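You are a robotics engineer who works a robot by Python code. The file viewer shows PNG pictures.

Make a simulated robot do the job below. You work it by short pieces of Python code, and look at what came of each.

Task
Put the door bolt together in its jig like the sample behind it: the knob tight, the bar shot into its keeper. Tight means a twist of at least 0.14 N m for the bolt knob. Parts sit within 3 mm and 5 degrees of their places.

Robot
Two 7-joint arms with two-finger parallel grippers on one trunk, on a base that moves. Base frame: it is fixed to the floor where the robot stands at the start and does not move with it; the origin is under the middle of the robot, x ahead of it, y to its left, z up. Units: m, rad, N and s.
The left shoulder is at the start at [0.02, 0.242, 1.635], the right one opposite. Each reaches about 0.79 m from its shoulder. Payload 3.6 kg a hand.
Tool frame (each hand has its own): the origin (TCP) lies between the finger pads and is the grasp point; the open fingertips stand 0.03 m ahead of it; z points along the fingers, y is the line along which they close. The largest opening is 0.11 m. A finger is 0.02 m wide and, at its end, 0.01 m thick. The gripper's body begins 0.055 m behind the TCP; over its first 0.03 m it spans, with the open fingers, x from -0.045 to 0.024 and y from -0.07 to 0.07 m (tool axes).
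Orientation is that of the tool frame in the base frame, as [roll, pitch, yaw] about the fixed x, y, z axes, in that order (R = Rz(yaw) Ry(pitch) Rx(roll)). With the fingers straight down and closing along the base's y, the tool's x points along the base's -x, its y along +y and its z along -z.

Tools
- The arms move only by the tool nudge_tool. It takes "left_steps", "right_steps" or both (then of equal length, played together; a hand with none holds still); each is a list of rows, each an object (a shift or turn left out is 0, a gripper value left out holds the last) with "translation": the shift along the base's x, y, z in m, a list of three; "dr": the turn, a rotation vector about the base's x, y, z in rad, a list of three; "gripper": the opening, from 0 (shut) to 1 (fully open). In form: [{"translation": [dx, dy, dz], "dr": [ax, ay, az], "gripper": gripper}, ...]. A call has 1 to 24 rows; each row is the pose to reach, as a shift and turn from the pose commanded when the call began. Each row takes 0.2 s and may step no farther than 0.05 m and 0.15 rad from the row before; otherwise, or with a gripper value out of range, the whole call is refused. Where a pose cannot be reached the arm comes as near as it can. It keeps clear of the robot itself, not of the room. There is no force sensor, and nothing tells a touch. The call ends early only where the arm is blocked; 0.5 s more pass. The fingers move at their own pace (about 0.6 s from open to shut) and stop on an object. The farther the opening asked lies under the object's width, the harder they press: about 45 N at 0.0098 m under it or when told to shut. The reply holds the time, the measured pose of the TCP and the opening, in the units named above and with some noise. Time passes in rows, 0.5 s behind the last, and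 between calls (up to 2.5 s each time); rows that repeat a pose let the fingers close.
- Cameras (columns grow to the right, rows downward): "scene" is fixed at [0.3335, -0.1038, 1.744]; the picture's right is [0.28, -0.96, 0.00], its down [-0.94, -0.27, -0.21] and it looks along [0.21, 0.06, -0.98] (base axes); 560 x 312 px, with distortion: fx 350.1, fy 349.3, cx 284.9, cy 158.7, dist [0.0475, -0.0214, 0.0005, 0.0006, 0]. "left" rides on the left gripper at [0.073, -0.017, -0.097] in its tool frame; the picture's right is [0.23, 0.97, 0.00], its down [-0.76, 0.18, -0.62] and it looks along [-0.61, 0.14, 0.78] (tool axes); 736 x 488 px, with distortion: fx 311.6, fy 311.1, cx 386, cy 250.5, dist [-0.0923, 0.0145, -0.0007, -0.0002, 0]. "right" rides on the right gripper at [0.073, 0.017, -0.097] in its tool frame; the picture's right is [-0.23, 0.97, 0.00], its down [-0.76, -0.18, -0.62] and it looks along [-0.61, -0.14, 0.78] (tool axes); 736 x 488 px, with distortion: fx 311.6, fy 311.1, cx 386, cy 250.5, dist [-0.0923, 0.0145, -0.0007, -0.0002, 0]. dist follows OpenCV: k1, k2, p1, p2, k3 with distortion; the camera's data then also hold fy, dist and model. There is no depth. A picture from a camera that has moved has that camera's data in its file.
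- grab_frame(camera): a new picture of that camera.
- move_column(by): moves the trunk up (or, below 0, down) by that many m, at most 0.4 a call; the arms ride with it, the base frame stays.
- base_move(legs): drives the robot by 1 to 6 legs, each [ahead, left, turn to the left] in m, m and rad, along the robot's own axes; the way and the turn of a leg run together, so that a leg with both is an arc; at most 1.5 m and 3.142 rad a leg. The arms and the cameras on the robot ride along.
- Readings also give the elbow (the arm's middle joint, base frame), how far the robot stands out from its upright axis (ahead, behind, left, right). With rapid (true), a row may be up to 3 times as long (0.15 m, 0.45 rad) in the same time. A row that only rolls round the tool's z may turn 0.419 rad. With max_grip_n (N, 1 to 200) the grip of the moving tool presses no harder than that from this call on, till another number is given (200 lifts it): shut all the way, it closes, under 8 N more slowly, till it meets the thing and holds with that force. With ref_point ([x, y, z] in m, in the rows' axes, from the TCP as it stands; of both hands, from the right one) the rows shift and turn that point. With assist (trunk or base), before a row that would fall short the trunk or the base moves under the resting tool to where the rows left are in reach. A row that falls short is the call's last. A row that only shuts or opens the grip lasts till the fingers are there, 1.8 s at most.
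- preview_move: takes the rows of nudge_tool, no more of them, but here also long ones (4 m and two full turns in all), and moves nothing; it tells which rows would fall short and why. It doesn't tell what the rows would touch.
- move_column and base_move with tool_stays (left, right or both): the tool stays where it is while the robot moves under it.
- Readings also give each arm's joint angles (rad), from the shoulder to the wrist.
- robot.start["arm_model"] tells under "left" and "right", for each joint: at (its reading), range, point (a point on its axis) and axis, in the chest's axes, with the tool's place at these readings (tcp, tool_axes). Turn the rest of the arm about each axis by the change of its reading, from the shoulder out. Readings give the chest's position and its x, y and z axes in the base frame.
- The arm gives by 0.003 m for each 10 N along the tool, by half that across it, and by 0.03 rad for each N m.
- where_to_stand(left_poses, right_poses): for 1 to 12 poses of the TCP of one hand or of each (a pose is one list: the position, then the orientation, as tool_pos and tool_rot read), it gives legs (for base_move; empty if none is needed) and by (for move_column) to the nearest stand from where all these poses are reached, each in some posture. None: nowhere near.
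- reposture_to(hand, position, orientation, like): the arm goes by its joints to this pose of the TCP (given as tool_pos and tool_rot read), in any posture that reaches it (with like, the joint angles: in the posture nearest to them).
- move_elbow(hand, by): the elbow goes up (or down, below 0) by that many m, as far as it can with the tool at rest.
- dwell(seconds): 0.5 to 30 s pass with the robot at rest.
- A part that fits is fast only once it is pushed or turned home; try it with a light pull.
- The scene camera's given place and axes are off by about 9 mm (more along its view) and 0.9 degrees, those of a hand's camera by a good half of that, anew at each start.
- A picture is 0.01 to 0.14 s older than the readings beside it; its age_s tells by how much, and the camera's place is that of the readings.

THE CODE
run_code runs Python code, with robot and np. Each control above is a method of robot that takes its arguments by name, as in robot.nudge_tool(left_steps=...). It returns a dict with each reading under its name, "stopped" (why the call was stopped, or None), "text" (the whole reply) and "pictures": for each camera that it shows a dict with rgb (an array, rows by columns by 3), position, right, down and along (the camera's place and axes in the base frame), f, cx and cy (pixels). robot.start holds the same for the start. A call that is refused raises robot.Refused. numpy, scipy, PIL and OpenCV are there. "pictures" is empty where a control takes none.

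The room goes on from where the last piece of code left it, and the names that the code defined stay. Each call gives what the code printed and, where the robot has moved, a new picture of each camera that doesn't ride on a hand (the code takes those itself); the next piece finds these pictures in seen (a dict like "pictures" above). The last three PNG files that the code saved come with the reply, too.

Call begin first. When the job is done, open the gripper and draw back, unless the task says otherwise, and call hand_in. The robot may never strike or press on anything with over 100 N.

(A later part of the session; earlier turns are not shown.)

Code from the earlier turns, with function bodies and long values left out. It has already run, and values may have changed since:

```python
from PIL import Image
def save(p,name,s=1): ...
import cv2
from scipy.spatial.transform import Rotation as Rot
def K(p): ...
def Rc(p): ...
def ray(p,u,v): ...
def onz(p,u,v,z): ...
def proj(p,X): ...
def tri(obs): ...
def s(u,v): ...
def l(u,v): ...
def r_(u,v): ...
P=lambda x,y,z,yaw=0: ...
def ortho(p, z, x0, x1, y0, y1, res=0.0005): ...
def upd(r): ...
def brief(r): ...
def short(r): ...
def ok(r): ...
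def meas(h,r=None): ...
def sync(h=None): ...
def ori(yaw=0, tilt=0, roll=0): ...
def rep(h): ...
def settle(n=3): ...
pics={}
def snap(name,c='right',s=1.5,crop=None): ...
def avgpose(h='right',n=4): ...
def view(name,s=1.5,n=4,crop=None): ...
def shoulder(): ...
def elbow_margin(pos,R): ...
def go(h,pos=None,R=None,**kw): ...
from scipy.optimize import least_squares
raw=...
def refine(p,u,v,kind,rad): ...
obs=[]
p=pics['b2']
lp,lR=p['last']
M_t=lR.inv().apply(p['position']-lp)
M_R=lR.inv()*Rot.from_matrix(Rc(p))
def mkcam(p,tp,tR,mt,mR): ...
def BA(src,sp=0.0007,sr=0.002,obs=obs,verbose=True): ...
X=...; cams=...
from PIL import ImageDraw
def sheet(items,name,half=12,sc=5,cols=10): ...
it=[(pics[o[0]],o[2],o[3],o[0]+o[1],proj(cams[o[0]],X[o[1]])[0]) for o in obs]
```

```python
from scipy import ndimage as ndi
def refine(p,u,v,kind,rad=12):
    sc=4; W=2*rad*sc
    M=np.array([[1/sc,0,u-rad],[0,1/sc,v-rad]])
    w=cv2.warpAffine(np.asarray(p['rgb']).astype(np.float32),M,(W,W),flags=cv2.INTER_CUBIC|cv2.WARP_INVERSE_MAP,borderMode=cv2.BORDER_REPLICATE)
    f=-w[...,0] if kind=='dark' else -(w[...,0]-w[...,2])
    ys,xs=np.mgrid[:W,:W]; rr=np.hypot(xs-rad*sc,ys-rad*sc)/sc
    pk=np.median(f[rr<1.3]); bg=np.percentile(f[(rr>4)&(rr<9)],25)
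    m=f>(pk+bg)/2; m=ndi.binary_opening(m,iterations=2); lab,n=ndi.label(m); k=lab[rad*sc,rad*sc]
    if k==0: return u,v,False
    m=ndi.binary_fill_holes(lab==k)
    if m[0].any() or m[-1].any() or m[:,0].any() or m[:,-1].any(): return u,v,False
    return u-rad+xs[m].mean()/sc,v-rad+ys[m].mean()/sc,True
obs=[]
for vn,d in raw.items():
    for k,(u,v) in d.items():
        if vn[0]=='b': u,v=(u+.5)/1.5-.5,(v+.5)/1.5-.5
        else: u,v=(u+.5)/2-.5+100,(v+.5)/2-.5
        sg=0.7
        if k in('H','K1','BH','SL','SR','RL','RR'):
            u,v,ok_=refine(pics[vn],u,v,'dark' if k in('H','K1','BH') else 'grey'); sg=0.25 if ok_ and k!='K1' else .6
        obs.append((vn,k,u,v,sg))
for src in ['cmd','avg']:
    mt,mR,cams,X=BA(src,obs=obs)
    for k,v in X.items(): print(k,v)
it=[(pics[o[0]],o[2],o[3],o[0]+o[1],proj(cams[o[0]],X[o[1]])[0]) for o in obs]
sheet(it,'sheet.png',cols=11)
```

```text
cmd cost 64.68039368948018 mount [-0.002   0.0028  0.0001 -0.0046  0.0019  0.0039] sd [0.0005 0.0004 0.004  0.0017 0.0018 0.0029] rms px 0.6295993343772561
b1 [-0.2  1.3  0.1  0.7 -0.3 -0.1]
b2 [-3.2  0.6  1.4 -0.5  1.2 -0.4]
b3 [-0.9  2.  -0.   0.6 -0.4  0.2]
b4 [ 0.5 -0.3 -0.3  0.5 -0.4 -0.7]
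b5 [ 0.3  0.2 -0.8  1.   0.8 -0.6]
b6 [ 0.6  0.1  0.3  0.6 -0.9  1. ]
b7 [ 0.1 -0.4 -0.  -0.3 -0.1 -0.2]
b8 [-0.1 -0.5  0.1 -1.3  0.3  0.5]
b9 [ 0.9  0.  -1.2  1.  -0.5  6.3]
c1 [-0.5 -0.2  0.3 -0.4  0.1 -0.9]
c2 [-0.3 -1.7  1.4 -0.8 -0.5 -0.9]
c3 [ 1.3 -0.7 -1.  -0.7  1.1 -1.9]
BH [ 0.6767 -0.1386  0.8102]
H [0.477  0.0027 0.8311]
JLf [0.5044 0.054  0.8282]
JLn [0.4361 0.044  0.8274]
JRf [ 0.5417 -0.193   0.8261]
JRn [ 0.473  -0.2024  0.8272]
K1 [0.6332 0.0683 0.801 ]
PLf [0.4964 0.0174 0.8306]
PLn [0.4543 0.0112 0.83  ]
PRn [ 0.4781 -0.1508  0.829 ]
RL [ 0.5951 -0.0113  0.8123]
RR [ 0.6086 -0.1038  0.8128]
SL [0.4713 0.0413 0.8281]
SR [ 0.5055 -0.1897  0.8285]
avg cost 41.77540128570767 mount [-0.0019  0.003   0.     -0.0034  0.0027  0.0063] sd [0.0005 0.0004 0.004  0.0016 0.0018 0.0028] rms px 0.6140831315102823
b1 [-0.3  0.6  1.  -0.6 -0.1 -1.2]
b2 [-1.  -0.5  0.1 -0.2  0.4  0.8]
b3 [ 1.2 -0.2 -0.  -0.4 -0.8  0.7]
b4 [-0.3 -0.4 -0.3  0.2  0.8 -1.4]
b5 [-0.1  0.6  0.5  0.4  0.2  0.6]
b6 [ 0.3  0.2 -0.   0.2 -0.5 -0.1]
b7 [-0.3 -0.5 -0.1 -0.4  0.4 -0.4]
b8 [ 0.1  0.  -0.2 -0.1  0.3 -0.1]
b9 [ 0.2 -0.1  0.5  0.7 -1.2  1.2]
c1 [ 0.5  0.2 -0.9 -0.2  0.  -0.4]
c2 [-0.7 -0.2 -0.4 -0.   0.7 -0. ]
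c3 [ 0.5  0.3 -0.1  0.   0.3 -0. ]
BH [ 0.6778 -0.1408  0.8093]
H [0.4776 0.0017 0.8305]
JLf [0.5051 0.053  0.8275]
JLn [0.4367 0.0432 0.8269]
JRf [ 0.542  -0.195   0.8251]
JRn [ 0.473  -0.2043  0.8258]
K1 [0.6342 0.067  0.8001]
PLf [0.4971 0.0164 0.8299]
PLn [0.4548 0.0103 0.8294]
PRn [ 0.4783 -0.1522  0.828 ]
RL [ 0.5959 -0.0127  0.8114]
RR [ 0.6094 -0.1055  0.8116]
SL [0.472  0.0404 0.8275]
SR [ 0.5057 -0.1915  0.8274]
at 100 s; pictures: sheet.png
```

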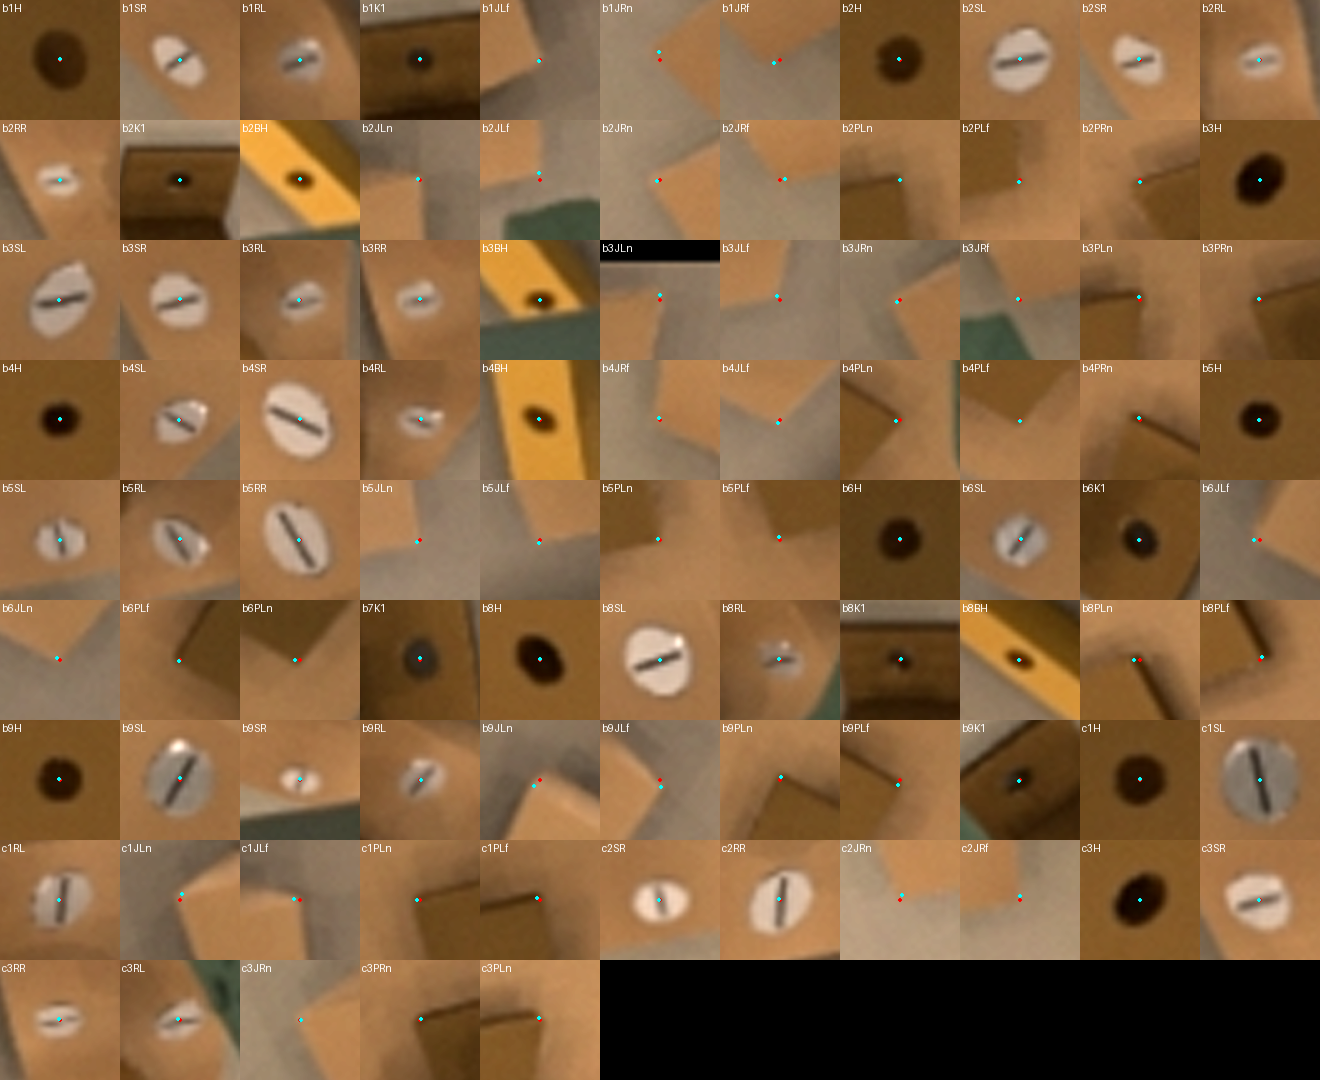

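```python
go('right',[0.50,-0.03,0.92],ori(0.15),quiet=True)
go('right',[0.47,-0.04,0.905],ori(0.15,0.55),quiet=True); view('d1')
go('right',[0.49,0.0,0.92],ori(-0.5,0.0),quiet=True)
go('right',[0.475,0.0,0.895],ori(-1.43,0.45),quiet=True); view('d2')
go('right',[0.49,0.0,0.92],ori(-0.5,0.0),quiet=True)
go('right',[0.53,0.0,0.92],ori(0.15,-0.1,0.35),quiet=True); view('d3')
```

```text
d1 avg-cmd mm [ 1.65 -0.68 -2.1 ] [-0.0019  0.0038  0.0008] elbow [0.1769, -0.1933, 1.2261] j [-0.726, 1.089]
d2 avg-cmd mm [ 1.3  -1.13 -0.5 ] [-0.0027  0.0047  0.002 ] elbow [0.2611, -0.1044, 1.1534] j [-1.993, 2.93]
d3 avg-cmd mm [ 0.2 -0.8 -1.9] [ 0.     -0.003  -0.0034] elbow [0.2886, -0.116, 1.1842] j [-1.644, 0.565]
at 119 s; pictures: scene, d1.png, d2.png, d3.png
```

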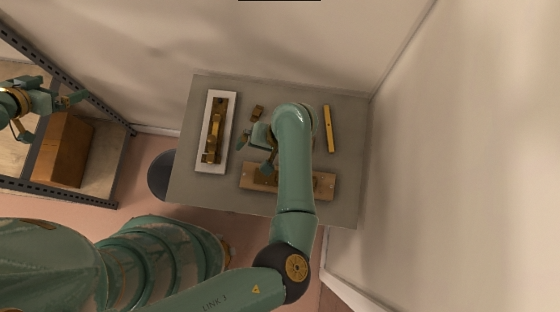

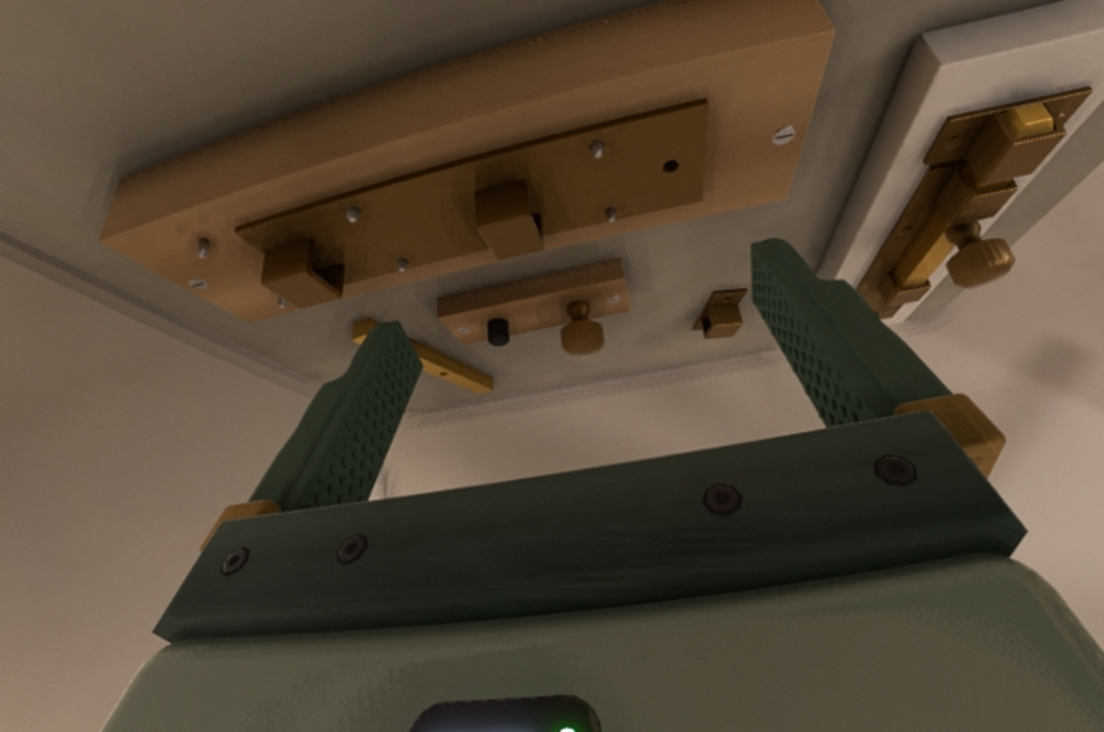

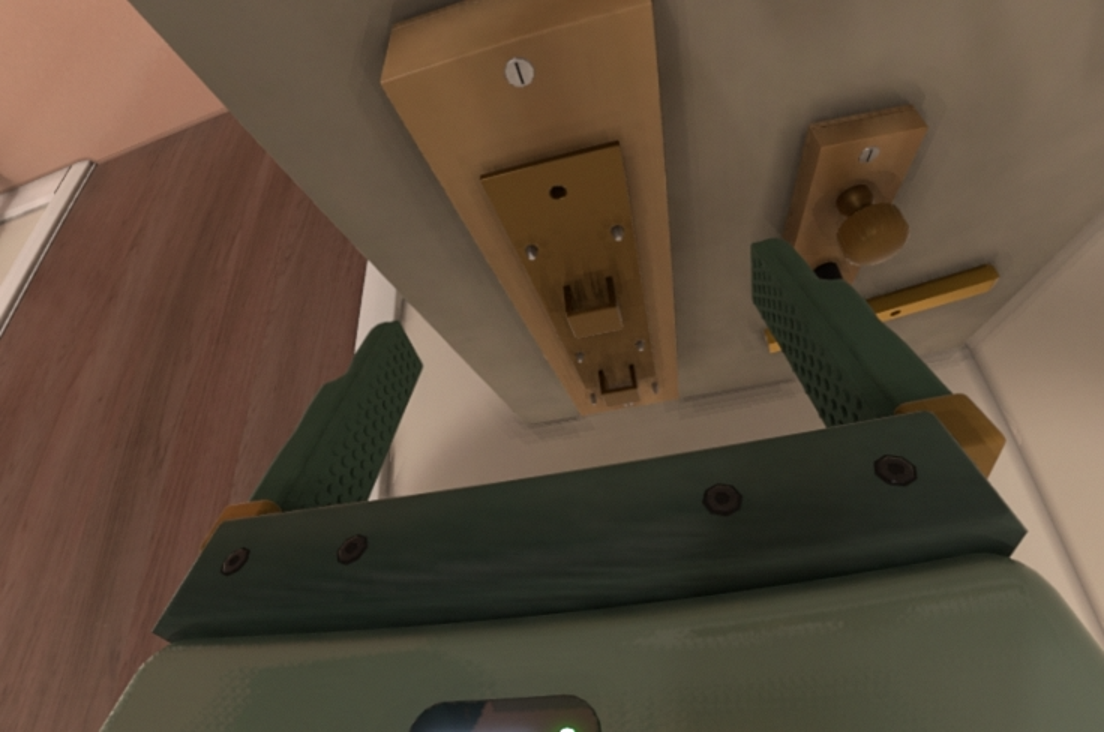

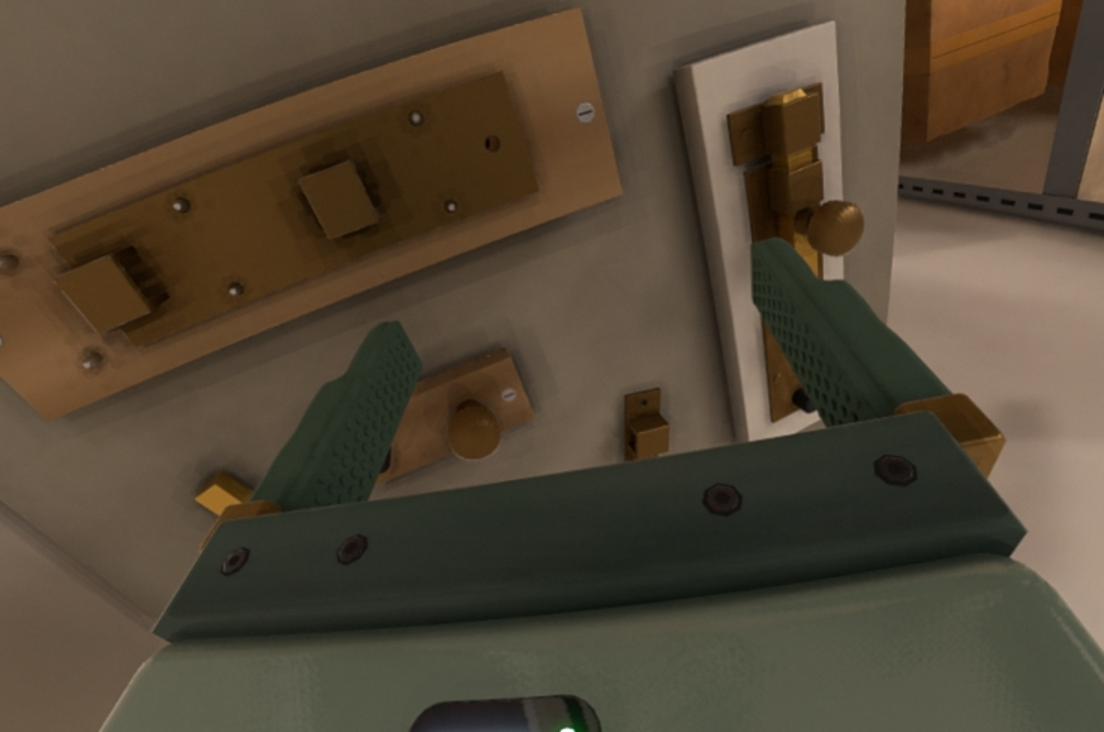

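```python
raw2={'d1':dict(H=(671,166),SL=(783,135),SR=(197,284),RL=(614,299),RR=(463,330),BH=(444,374),PLn=(707,103),PLf=(702,201),PRn=(235,231),JLn=(836,33),JRn=(101,240)),
'd2':dict(H=(558,192),SL=(519,72),RL=(869,155),BH=(896,312),PLn=(481,179),PLf=(619,145),JLn=(381,84)),
'd3':dict(SL=(586,112),RL=(509,395),K1=(644,402),JLn=(581,9),JLf=(623,194),JRf=(47,420),PLf=(538,189),PLn=(502,72))}
for vn,d in raw2.items():
    for k,(u,v) in d.items():
        u,v=(u+.5)/1.5-.5,(v+.5)/1.5-.5; sg=.7
        if k in('H','K1','BH','SL','SR','RL','RR'):
            u,v,ok_=refine(pics[vn],u,v,'dark' if k in('H','K1','BH') else 'grey'); sg=0.25 if ok_ and k!='K1' else .6
        obs.append((vn,k,u,v,sg))
mt,mR,cams,X=BA('avg',sp=0.0005,sr=0.001,obs=obs)
for k,v in X.items(): print(k,v)
go('right',[0.54,0.0,0.93],ori(0.15),quiet=True)
ims=[]
for g in [0.5,0.2,0.0]:
    go('right',grip=g,hold=3,quiet=True); p=view('g%d'%(g*10),s=0,n=1); print(p['w'])
    ims.append(Image.fromarray(p['rgb']).crop((250,110,520,350)).resize((810,720),Image.BICUBIC))
    ims[-1].save('g%d.png'%(g*10))
```

```text
avg cost 65.09132202460623 mount [-0.0019  0.003  -0.0027 -0.003   0.0022  0.0059] sd [0.0003 0.0003 0.0008 0.0009 0.0012 0.0018] rms px 0.6524698686463799
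b1 [-0.3  0.6  1.1 -0.4  0.1 -1. ]
b2 [-1.  -0.5  0.1 -0.3  0.5  0.6]
b3 [ 1.2 -0.2  0.  -0.2 -0.3  0.5]
b4 [-0.3 -0.4 -0.3  0.1  0.6 -1. ]
b5 [-0.1  0.6  0.5  0.2 -0.   0.3]
b6 [ 0.4  0.1 -0.   0.1 -0.2 -0. ]
b7 [-0.3 -0.4 -0.1 -0.2  0.2 -0.2]
b8 [-0.   0.1 -0.2  0.1  0.2 -0.2]
b9 [ 0.3  0.   0.5  0.3 -0.5  0.8]
c1 [ 0.5  0.3 -0.8  0.   0.1 -0.1]
c2 [-0.7 -0.1 -0.2 -0.   0.3 -0.1]
c3 [ 0.5  0.3 -0.1  0.   0.2  0.1]
d1 [-0.1  0.6  0.1  0.2 -0.4 -0.3]
d2 [-0.3 -0.4 -0.2 -0.2 -0.1 -0.1]
d3 [ 0.3 -0.5 -0.1  0.2 -0.3  0.4]
BH [ 0.6777 -0.1406  0.8122]
H [0.4776 0.0017 0.8331]
JLf [0.5052 0.0531 0.8303]
JLn [0.4369 0.0431 0.8305]
JRf [ 0.5418 -0.1947  0.8287]
JRn [ 0.4731 -0.2039  0.8292]
K1 [0.6342 0.0672 0.8028]
PLf [0.4972 0.0164 0.8328]
PLn [0.4548 0.0102 0.8322]
PRn [ 0.4778 -0.1517  0.8328]
RL [ 0.596  -0.0126  0.8141]
RR [ 0.6097 -0.1055  0.8142]
SL [0.472  0.0404 0.8301]
SR [ 0.5058 -0.1914  0.8303]
g5 avg-cmd mm [ 0.  -0.6 -0.9] [ 0.001  -0.0029 -0.0024] elbow [0.2862, -0.1211, 1.1927] j [-1.637, 0.876]
0.055
g2 avg-cmd mm [ 2.4 -0.8 -1.4] [ 0.001  -0.0029 -0.0024] elbow [0.2856, -0.1202, 1.1911] j [-1.635, 0.876]
0.0219
g0 avg-cmd mm [ 0.3 -0.1  0.3] [ 0.001  -0.0029 -0.0024] elbow [0.287, -0.1174, 1.1908] j [-1.637, 0.878]
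0.0
at 127 s; pictures: scene, g5.png, g2.png, g0.png
```

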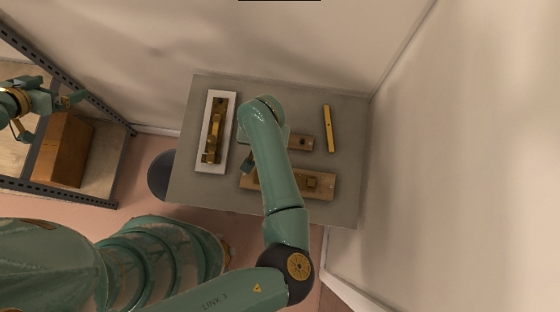

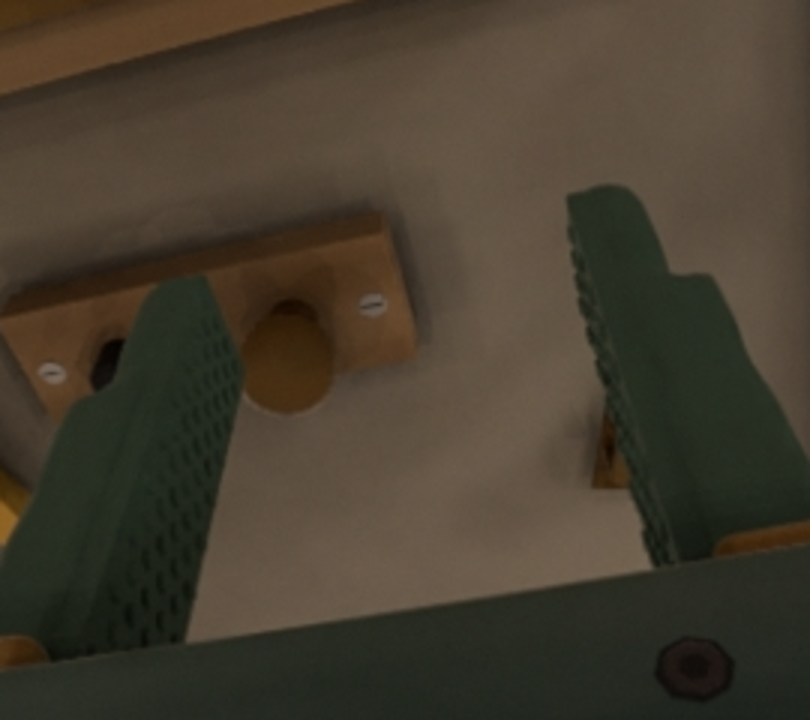

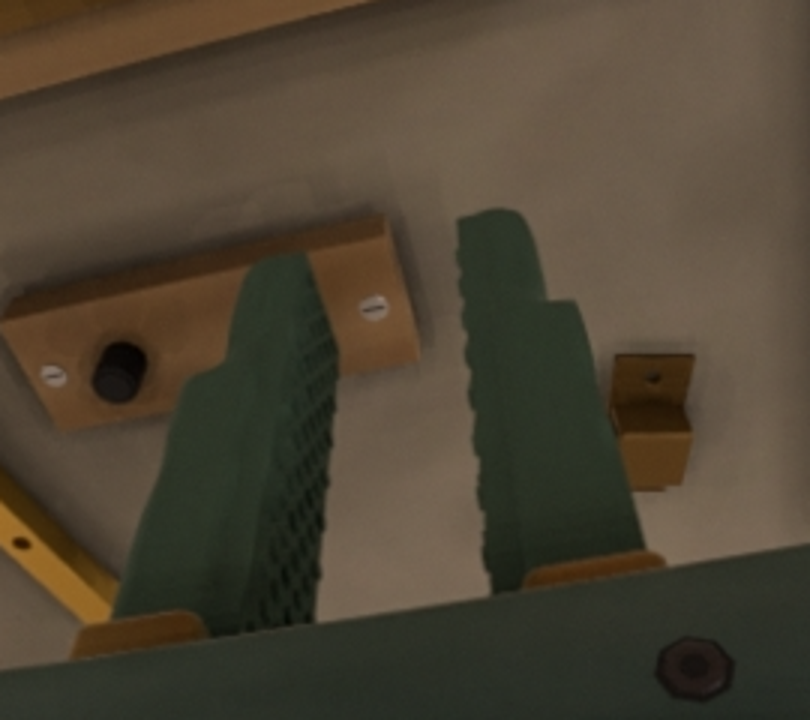

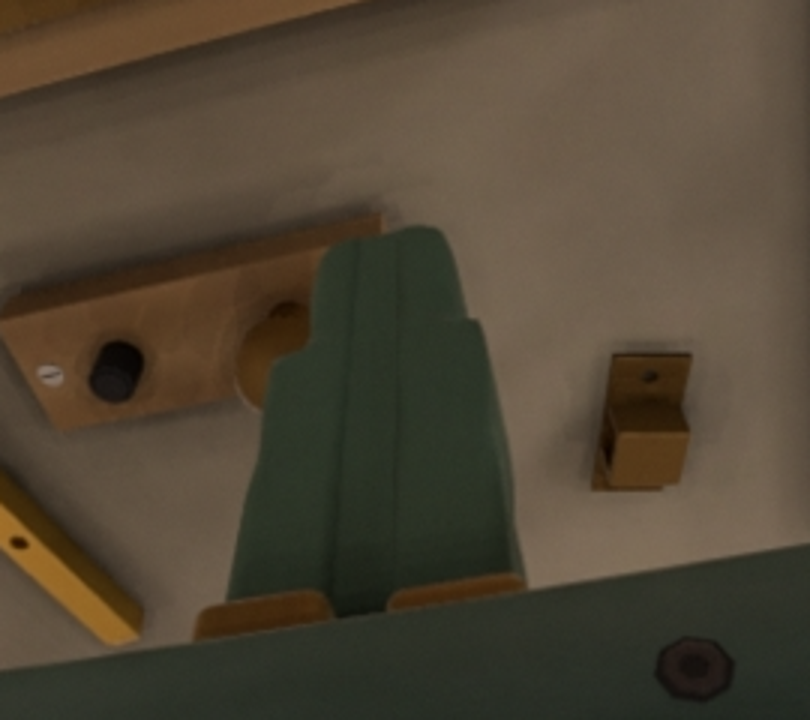

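```python
go('right',grip=1.0,hold=2,quiet=True)
def C(n):
    return cams[n] if n in cams else mkcam(pics[n],pics[n]['tp'],pics[n]['tR'],mt,mR)
def o15(n,u,v): return (C(n),(u+.5)/1.5-.5,(v+.5)/1.5-.5)
def o2(n,u,v): return (C(n),(u+.5)/2-.5+100,(v+.5)/2-.5)
A=X['SR']-X['SL']; A[2]=0; A/=np.linalg.norm(A); N=np.array([-A[1],A[0],0]); O=np.r_[X['H'][:2],0]; JY=np.arctan2(N[1],N[0]); print(A,N,JY)
def J(P): P=np.array(P)-O; return np.array([P@A,P@N,P[2]])
def W(a,n,z): return O+a*A+n*N+np.array([0,0,z])
for k in X: print(k,np.round(J(X[k])*1000,1))
def T(name,*o):
    P,e=tri(list(o)); print(name,P,'J',np.round(J(P)*1000,1),'res',np.round(np.array(e)*1000,1)); return P
T('g1 rear near',o2('c2',475,38),o2('c1',607,476),o15('b9',497,322),o15('b6',751,166),o15('b2',526,192))
T('g1 rear far',o2('c2',574,12),o2('c1',676,464),o15('b9',539,340),o15('b6',707,131),o15('b2',537,241))
T('g1 front far',o2('c2',592,105),o2('c1',682,508),o15('b9',524,369),o15('b6',742,83),o15('b2',496,250))
T('g1 front near',o2('c2',502,130),o2('c1',617,521),o15('b9',483,351),o15('b6',786,121),o15('b2',480,201))
# tool-frame fingertip
TC=mkcam(pics['b2'],np.zeros(3),Rot.identity(),mt,mR)
def ony(p,u,v,y):
    o,d=ray(p,u,v); return o+d*(y-o[1])/d[1]
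print('tip -y',ony(TC,399/1.5,321/1.5,-0.055),ony(TC,423/1.5,366/1.5,-0.055),'tip +y',ony(TC,751/1.5,244/1.5,0.055),ony(TC,752/1.5,297/1.5,0.055))
print(ony(TC,250+205/3,110+277/3,-0.0275),ony(TC,250+244/3,110+372/3,-0.0275))
def orth(n,org,ex,ey,ra,rb,sc=6,gain=1.6,grid=10,lines=()):
    # picture: columns along ex, rows along -ey ; ranges in mm
    p=C(n) if isinstance(n,str) else n
    a=np.arange(ra[0],ra[1],1/sc); b=np.arange(rb[1],rb[0],-1/sc)
    Bm,Am=np.meshgrid(b,a,indexing='ij')
    P=np.array(org)+(Am.reshape(-1,1)*np.array(ex)+Bm.reshape(-1,1)*np.array(ey))/1000
    uv=proj(p,P).astype(np.float32)
    im=cv2.remap(np.asarray(p['rgb']).astype(np.float32),uv[:,0].reshape(Am.shape),uv[:,1].reshape(Am.shape),cv2.INTER_CUBIC)
    im=Image.fromarray(np.clip(im*gain,0,255).astype(np.uint8)); d=ImageDraw.Draw(im)
    for x in range(int(np.ceil(ra[0]/grid)*grid),int(ra[1]),grid):
        X_=(x-ra[0])*sc; d.line([X_,0,X_,6],fill='white'); d.text((X_+2,6),str(x),fill='white')
        for y in range(int(np.ceil(rb[0]/grid)*grid),int(rb[1]),grid):
            Y_=(rb[1]-y)*sc; d.line([X_-2,Y_,X_+2,Y_],fill='cyan'); d.line([X_,Y_-2,X_,Y_+2],fill='cyan')
    for y in range(int(np.ceil(rb[0]/grid)*grid),int(rb[1]),grid):
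        d.text((1,(rb[1]-y)*sc-5),str(y),fill='white')
    for L in lines:
        d.line([((x-ra[0])*sc,(rb[1]-y)*sc) for x,y in L],fill='red')
    if isinstance(n,str): d.text((30,im.height-12),n,fill='yellow')
    return im
def stack(ims,name,cols=1):
    w=max(i.width for i in ims);h=max(i.height for i in ims);rows=(len(ims)+cols-1)//cols
    out=Image.new('RGB',(w*cols,h*rows))
    for k,i in enumerate(ims): out.paste(i,((k%cols)*w,(k//cols)*h))
    out.save(name)
stack([orth(n,W(0,0,0.849),A,N,(-20,210),(-30,30),sc=5) for n in ['b2','b3','b4','c2']],'o.png')
stack([orth(n,W(0,0,0.830),A,N,(135,205),(-35,35),sc=7) for n in ['b1','b3','b4','c2','c3','d3']],'o2.png',3)
```

```text
[ 0.1443 -0.9895  0.    ] [0.9895 0.1443 0.    ] 0.14475739906006607
BH [169.8 177.5 812.2]
H [  0.    0.  833.1]
JLf [-46.9  34.7 830.3]
JLn [-46.8 -34.4 830.5]
JRf [203.6  35.2 828.7]
JRn [202.8 -34.1 829.2]
K1 [-42.1 164.4 802.8]
PLf [-11.7  21.5 832.8]
PLn [-11.7 -21.3 832.2]
PRn [151.9 -21.9 832.8]
RL [ 31.3 115.1 814.1]
RR [125.2 115.2 814.2]
SL [-39.1   0.  830.1]
SR [195.2   0.  830.3]
g1 rear near [ 0.4749 -0.0471  0.8488] J [ 47.9  -9.7 848.8] res [0.6 0.4 0.2 0.4 1. ]
g1 rear far [ 0.4953 -0.0449  0.8482] J [ 48.7  10.8 848.2] res [0.5 0.4 0.5 0.3 0.2]
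g1 front far [ 0.4977 -0.0621  0.8486] J [ 66.1  10.7 848.6] res [0.2 0.4 0.6 0.1 0.2]
g1 front near [ 0.4773 -0.0649  0.8483] J [ 65.9  -9.9 848.3] res [0.8 0.9 0.5 0.1 0.6]
tip -y [ 0.0095 -0.055   0.028 ] [-0.009  -0.055   0.0276] tip +y [0.0113 0.055  0.0246] [-0.0061  0.055   0.0247]
[ 0.0098 -0.0275  0.0271] [-0.0085 -0.0275  0.0266]
at 129 s; pictures: scene, o.png, o2.png
```

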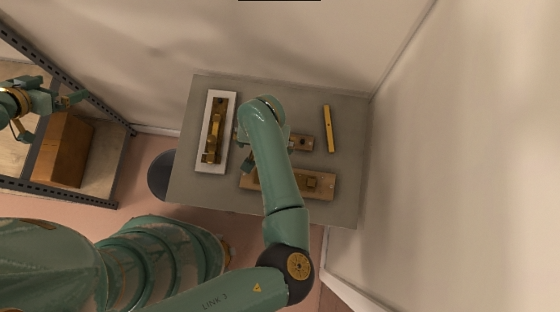

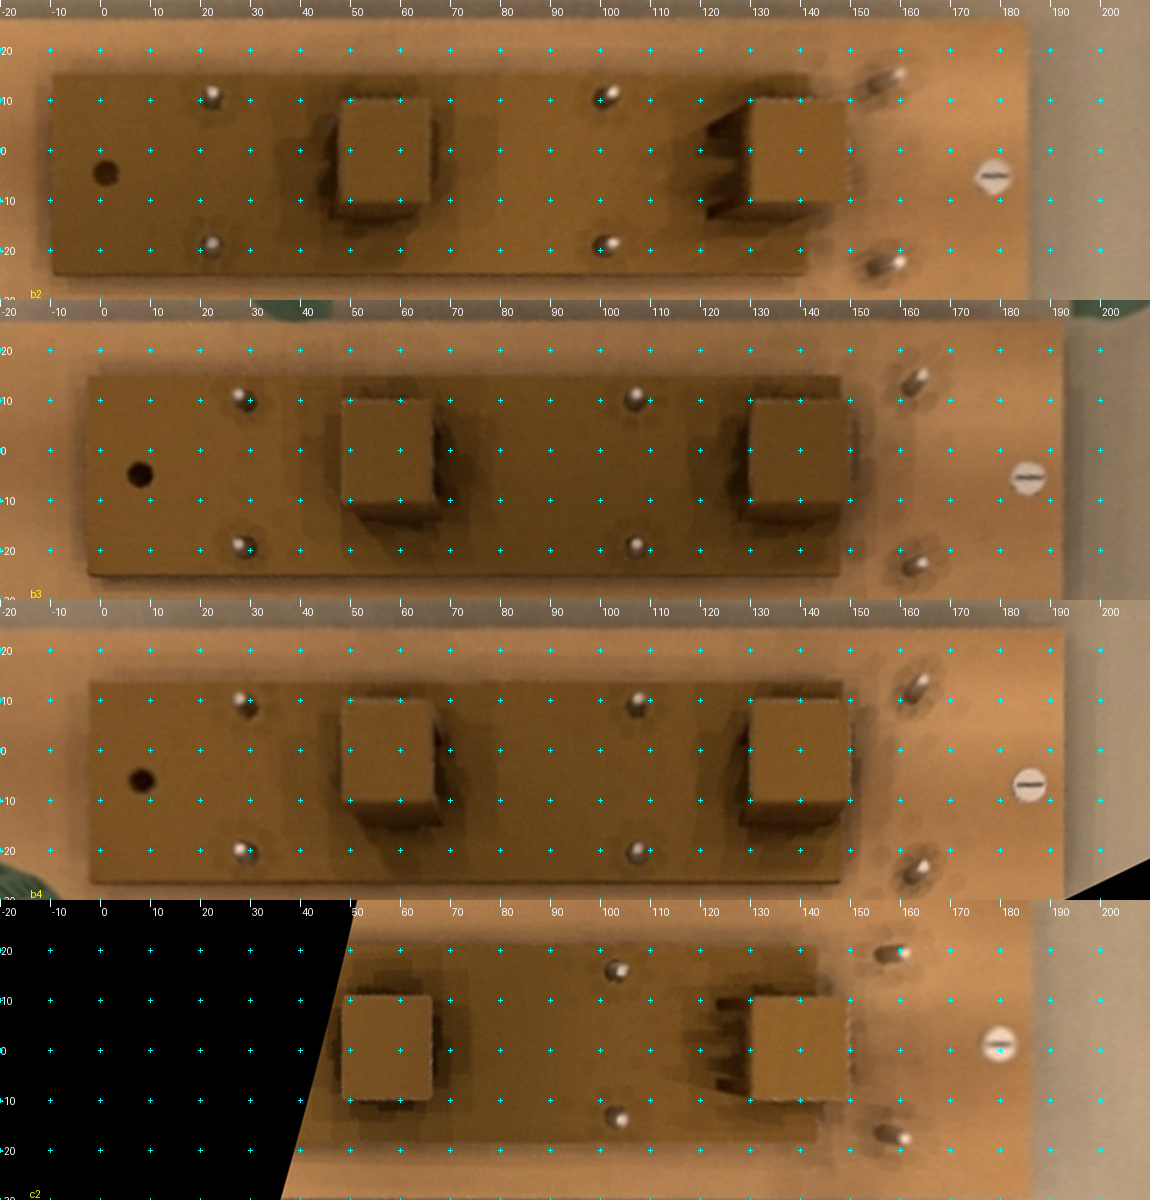

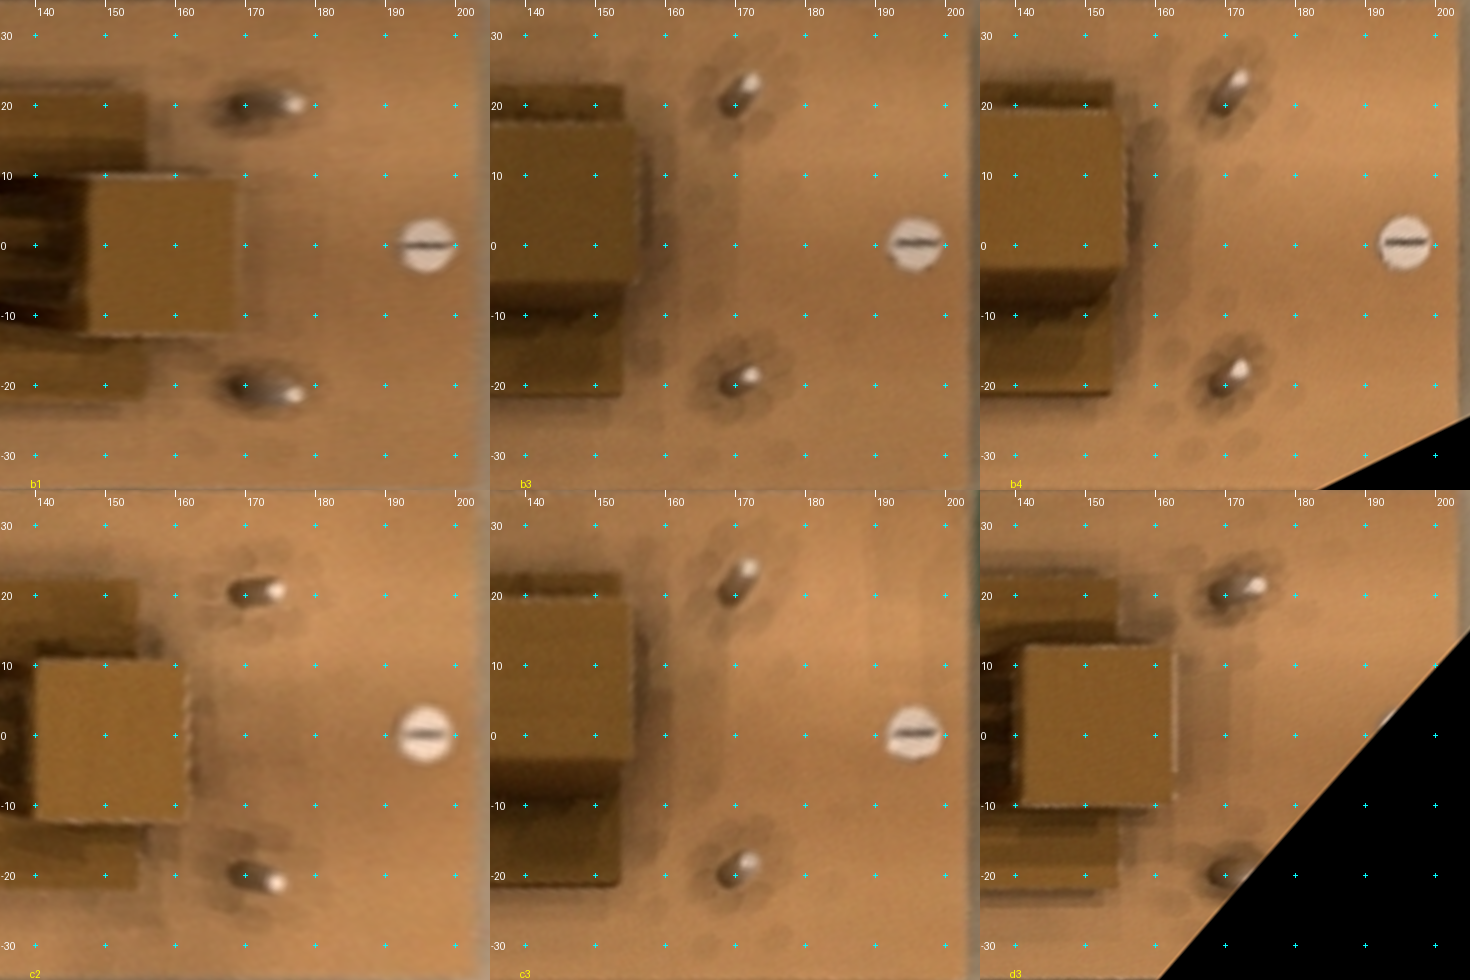

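```python
Pk=T('sample keeper top c1',o15('b8',561,95),o15('b2',950,168),o15('d3',778,106))
T('sample knob',o15('b8',628,256),o15('b2',976,297),o15('b7',659,318),o15('b1',875,101),o15('d3',836,228),o15('d1',980,263))
T('sample pin',o15('b8',666,426),o15('b6',133,284),o15('b3',1035,428))
s1=T('sample plate rear corner',o15('b8',633,438),o15('b6',119,230),o15('b7',378,306),o15('b9',1078,216))
s2=T('sample plate front corner',o15('b8',555,170),o15('b7',707,225),o15('b2',896,216),o15('d3',744,172))
SA=s2-s1; SA[2]=0; SA/=np.linalg.norm(SA); SN=np.array([-SA[1],SA[0],0]); print(SA)
SO=s1+SA*0.012-SN*0.0215*np.sign((s1-np.array([.58,.17,0]))@SN); zs=(s1[2]+s2[2])/2; SO[2]=0; print(SO,zs)
stack([orth(n,SO+[0,0,zs+0.012],SA,SN,(-20,210),(-32,32),sc=5) for n in ['b8','b7','b6','b1']],'o.png')
Bh=X['BH']
b1=T('bar near end',o15('b4',245,282),o15('b3',475,396),o15('b1',274,361),o15('b8',116,385))
T('bar near end2',o15('b4',270,287),o15('b3',497,385),o15('b1',287,349),o15('b8',130,376))
BA_=np.array([0.94,0.34,0]);BA_/=np.linalg.norm(BA_); BN=np.array([-BA_[1],BA_[0],0])
stack([orth(n,Bh,BA_,BN,(-100,80),(-20,20),sc=6,gain=1.2) for n in ['b1','b4','b8','d2','g0']],'o2.png')
```

```text
sample keeper top c1 [0.4787 0.1289 0.8349] J [-125.7   19.5  834.9] res [1.4 1.4 0.5]
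sample knob [0.5326 0.1497 0.8542] J [-138.5   75.7  854.2] res [0.4 0.4 0.3 0.1 0.1 0.4]
sample pin [0.6537 0.1722 0.8276] J [-143.3  198.9  827.6] res [0.4 0.1 0.5]
sample plate rear corner [0.6688 0.1527 0.8197] J [-121.8  211.   819.7] res [1.  0.3 0.9 0.3]
sample plate front corner [0.507  0.1232 0.8187] J [-115.9   46.6  818.7] res [0.4 1.1 0.7 0.4]
[-0.9837 -0.1796  0.    ]
[0.6532 0.1717 0.    ] 0.8191935954684808
bar near end [ 0.6078 -0.1764  0.8112] J [195.1 103.2 811.2] res [0.8 1.3 0.5 0.5]
bar near end2 [ 0.6031 -0.1637  0.8092] J [181.8 100.3 809.2] res [1.1 1.1 0.4 0.4]
at 129 s; pictures: o.png, o2.png
```

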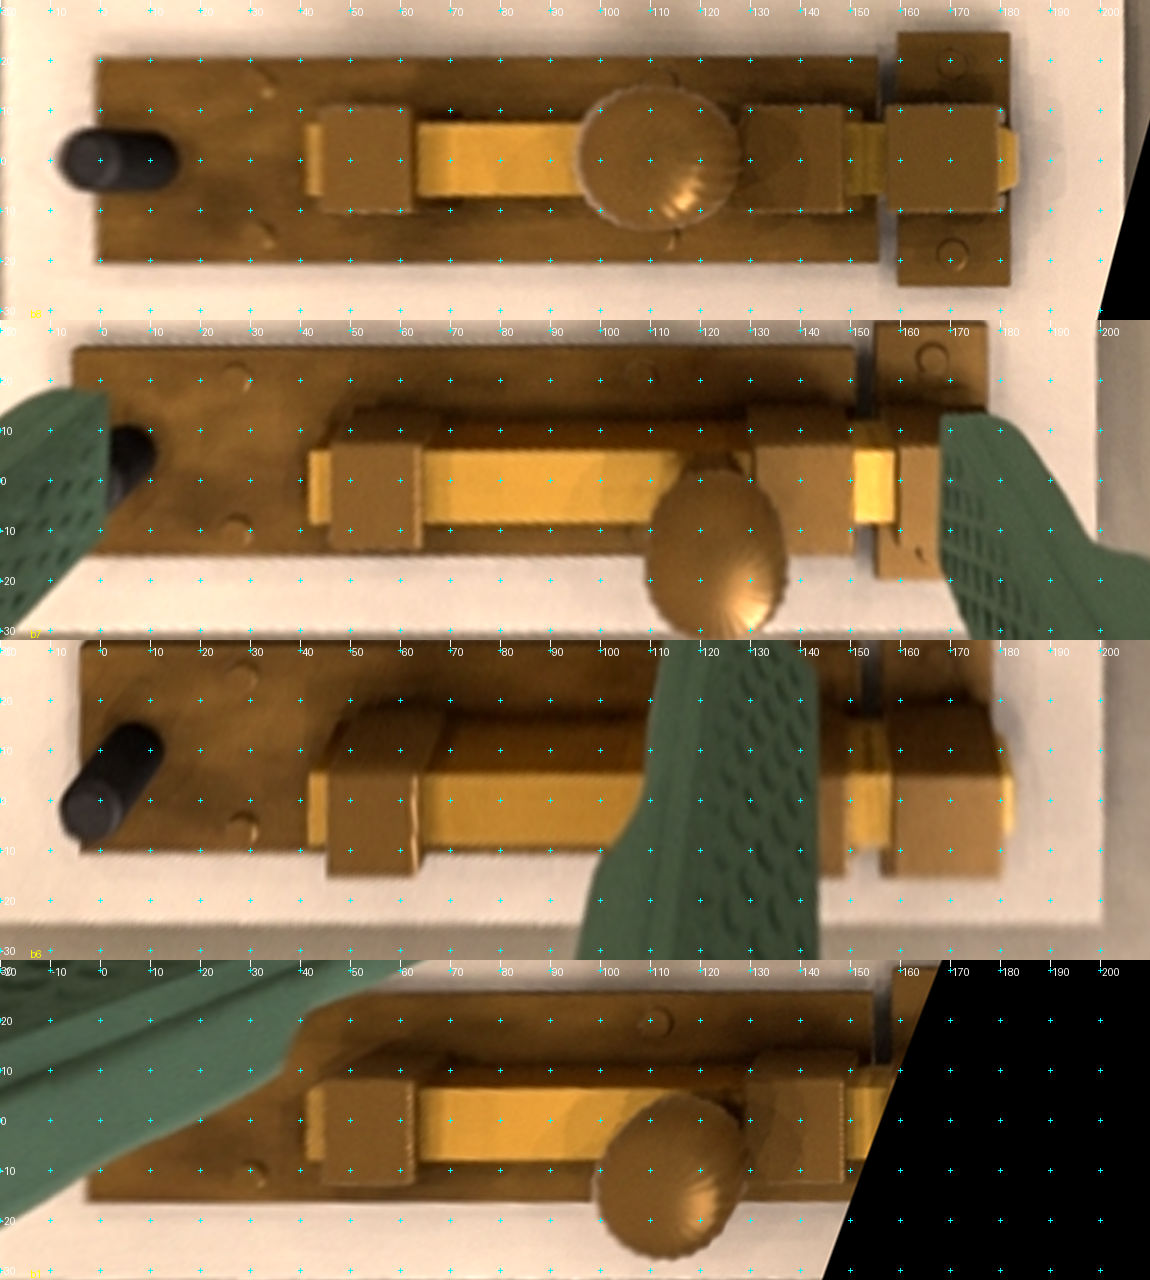

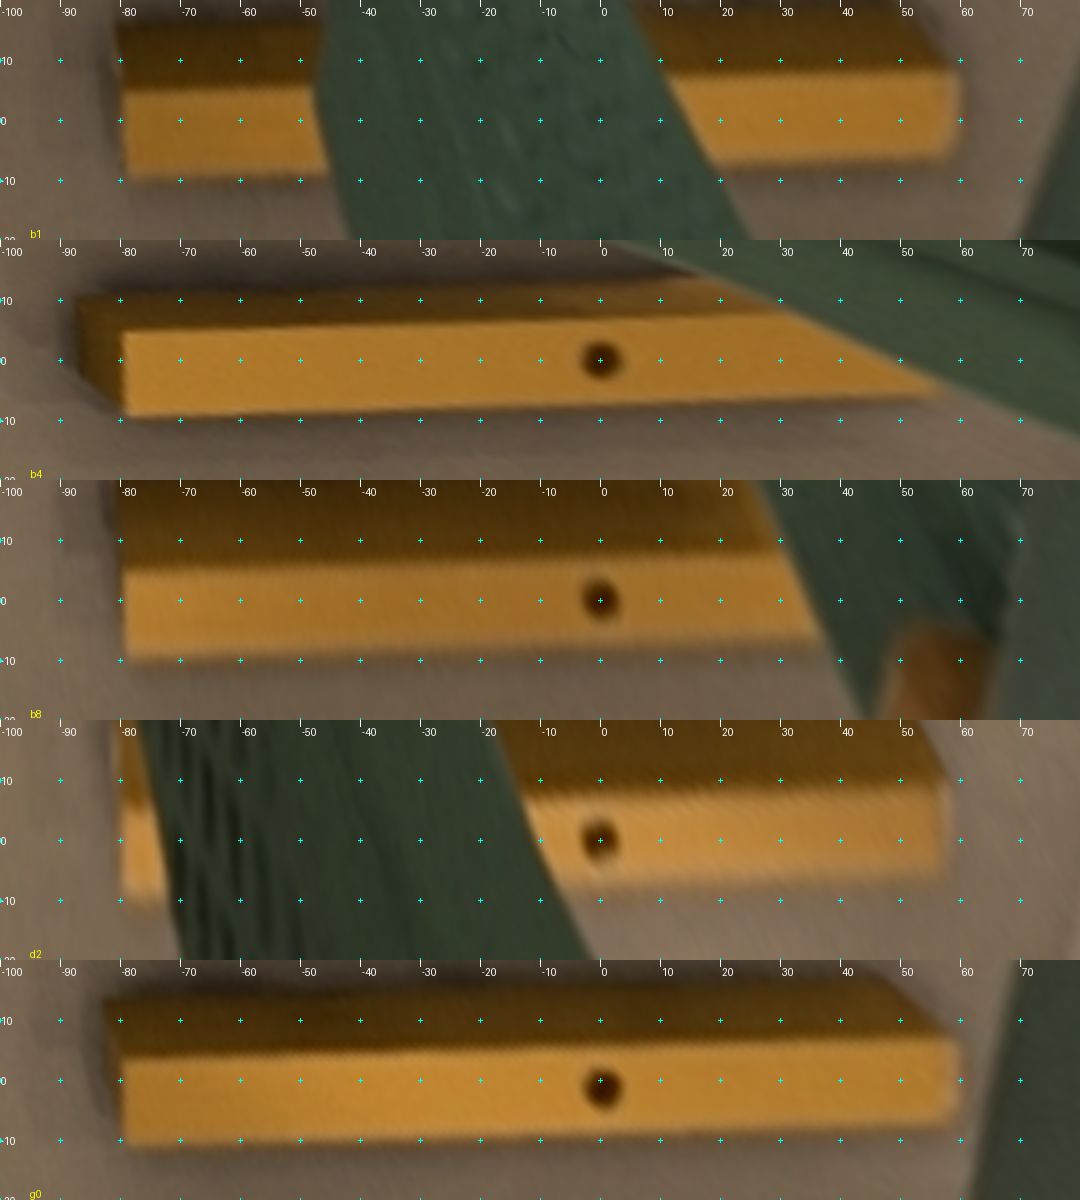

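```python
Kn=T('rack knob',o15('b1',469,321),o15('b2',584,406),o15('b3',732,392),o15('b4',482,429),o15('b5',277,272),o15('b8',286,385),o15('b9',710,406),o15('d1',582,337),o15('d2',872,233),o15('d3',474,431),o2('c1',1008,385))
Pn=T('rack pin top',o2('c2',1005,159),o15('b5',215,143),o15('b3',635,397),o15('b2',501,409),o15('b9',656,448),o2('c3',686,578))
K2=T('K2',o15('b6',174,40),o15('b7',312,113))
KA=np.array([0.985,0.17,0]);KA/=np.linalg.norm(KA);KN=np.array([-KA[1],KA[0],0])
k0=X['K1']+KA*0.02
ims=[orth(n,k0,KA,KN,(-35,35),(-22,22),sc=7,grid=5,gain=1.8) for n in ['b6','b7','b1']]
ims+=[orth(n,k0+[0,0,0.016],KA,KN,(-35,35),(-22,22),sc=7,grid=5,gain=1.8) for n in ['b6','b7','b1']]
stack(ims,'o.png',3)
Z=np.array([0,0,1.])
def side(n,P,ra=(-20,20),rb=(-25,25),sc=8,grid=5,gain=1.8):
    p=C(n) if isinstance(n,str) else n
    d=np.array(P)-p['position']; d[2]=0; d/=np.linalg.norm(d); ex=np.cross(d,Z)
    return orth(n,P,ex,Z,ra,rb,sc=sc,grid=grid,gain=gain)
ims=[side('d1',np.r_[Kn[:2],0.83]),side('d2',np.r_[Kn[:2],0.83]),side('d1',np.r_[Pn[:2],0.82]),side('d1',SO+SA*0.1215+[0,0,0.847])]
ims+=[side('d1',W(0.1693,-0.0198,0.83)),side('d1',W(0.024,-0.016,0.83)),orth('d2',W(0.048,0,0.833),N,Z,(-20,20),(-15,35),sc=8,grid=5,gain=2.2),orth('d2',W(0.130,0,0.833),N,Z,(-20,20),(-15,35),sc=8,grid=5,gain=2.2)]
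stack(ims,'o2.png',4)
```

```text
rack knob [ 0.5989 -0.034   0.8347] J [ 52.9 114.9 834.7] res [0.9 0.4 0.3 0.6 0.6 0.6 1.  0.3 0.4 0.5 1. ]
rack pin top [ 0.6076 -0.084   0.8234] J [103.6 116.2 823.4] res [0.  0.8 0.3 0.4 0.7 0.7]
K2 [0.6749 0.064  0.8019] J [-33.1 204.2 801.9] res [0.6 0.6]
at 129 s; pictures: o.png, o2.png
```

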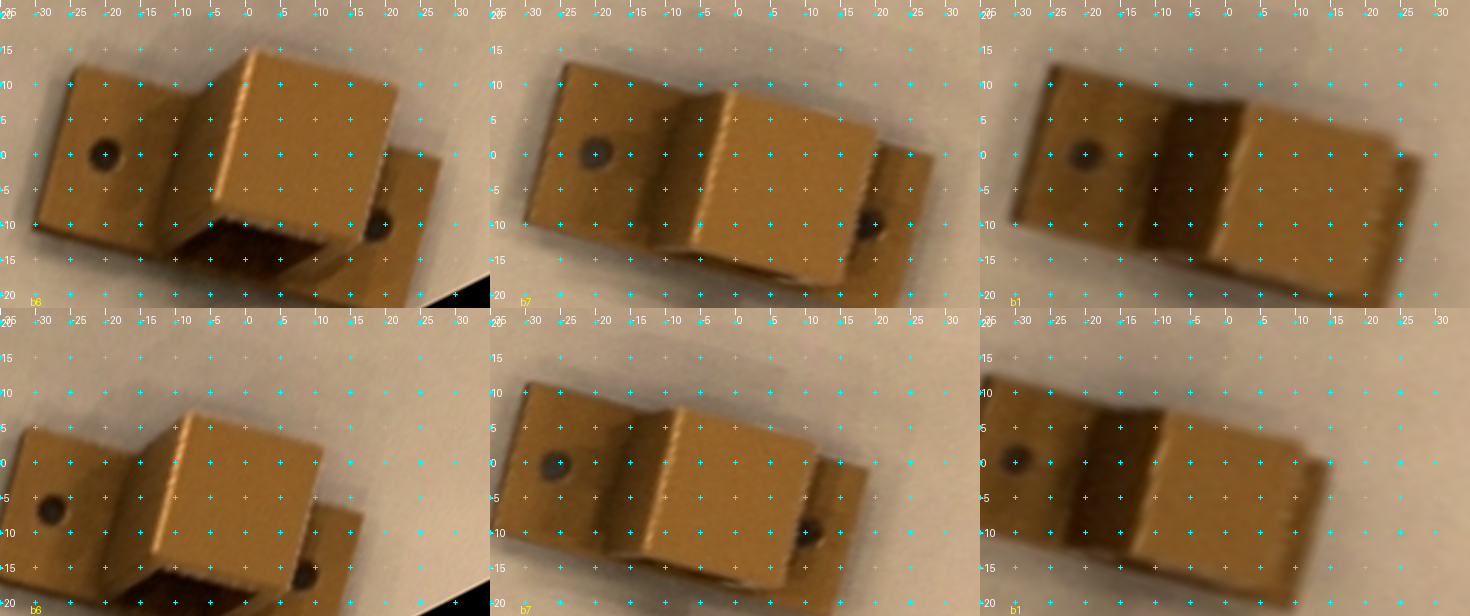

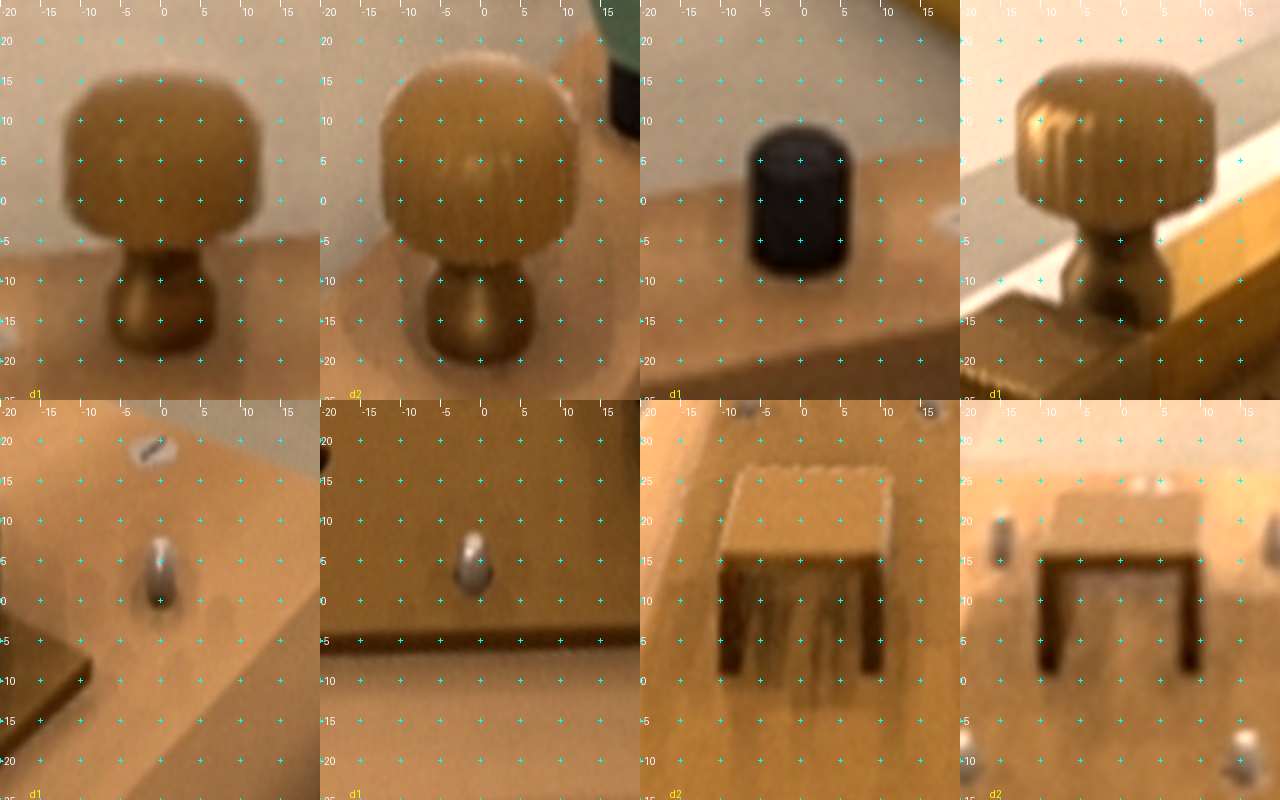

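```python
go('right',[0.57,0.05,1.0],ori(1.49))
r=upd(robot.move_column(by=-0.09)); short(r); settle()
KC=(X['K1']+K2)/2; print(KC)
go('right',[KC[0],KC[1],0.885],ori(1.49),grip=0.4)
view('k1',s=2,crop=(100,0,660,340))
KA=Rot.from_euler('z',-0.08).apply([1,0,0]); KN=np.cross(Z,KA)
stack([orth('k1',KC*[1,1,0]+[0,0,z],KA,KN,(-35,35),(-22,22),sc=9,grid=5) for z in (0.803,0.8187)],'o.png',2)
```

```text
right t 132.1 pos [0.5701 0.0506 0.9996] err mm [ 0.1  0.6 -0.4] rot err [ 0.002  0.    -0.   ] w 0.1095 elbow [0.3259, -0.1029, 1.2115] j7 [-1.876, -0.248]
t 133.7 L [0.5257, 0.5301, 0.8492] Lel [0.1165, 0.5601, 0.9551] R [0.5707, 0.0494, 0.9103] [-3.14, 0.002, -1.652] w 0.1095 Rel [0.3339, -0.1153, 1.1296] out [0.549, 0.316, 0.303, 0.523] chest [0.123, 0.3309, 1.2693]  
[0.6545 0.0656 0.8024]
right t 137.0 pos [0.6542 0.0676 0.8856] err mm [-0.3  2.   0.6] rot err [-0.003  0.004 -0.   ] w 0.0436 elbow [0.3853, -0.04, 1.1236] j7 [-1.756, -0.475]
k1 avg-cmd mm [-0.57  1.93  0.5 ] [ 0.      0.0006 -0.0014] elbow [0.3885, -0.0426, 1.1243] j [-1.752, -0.471]
at 140 s; pictures: scene, k1.png, o.png
```

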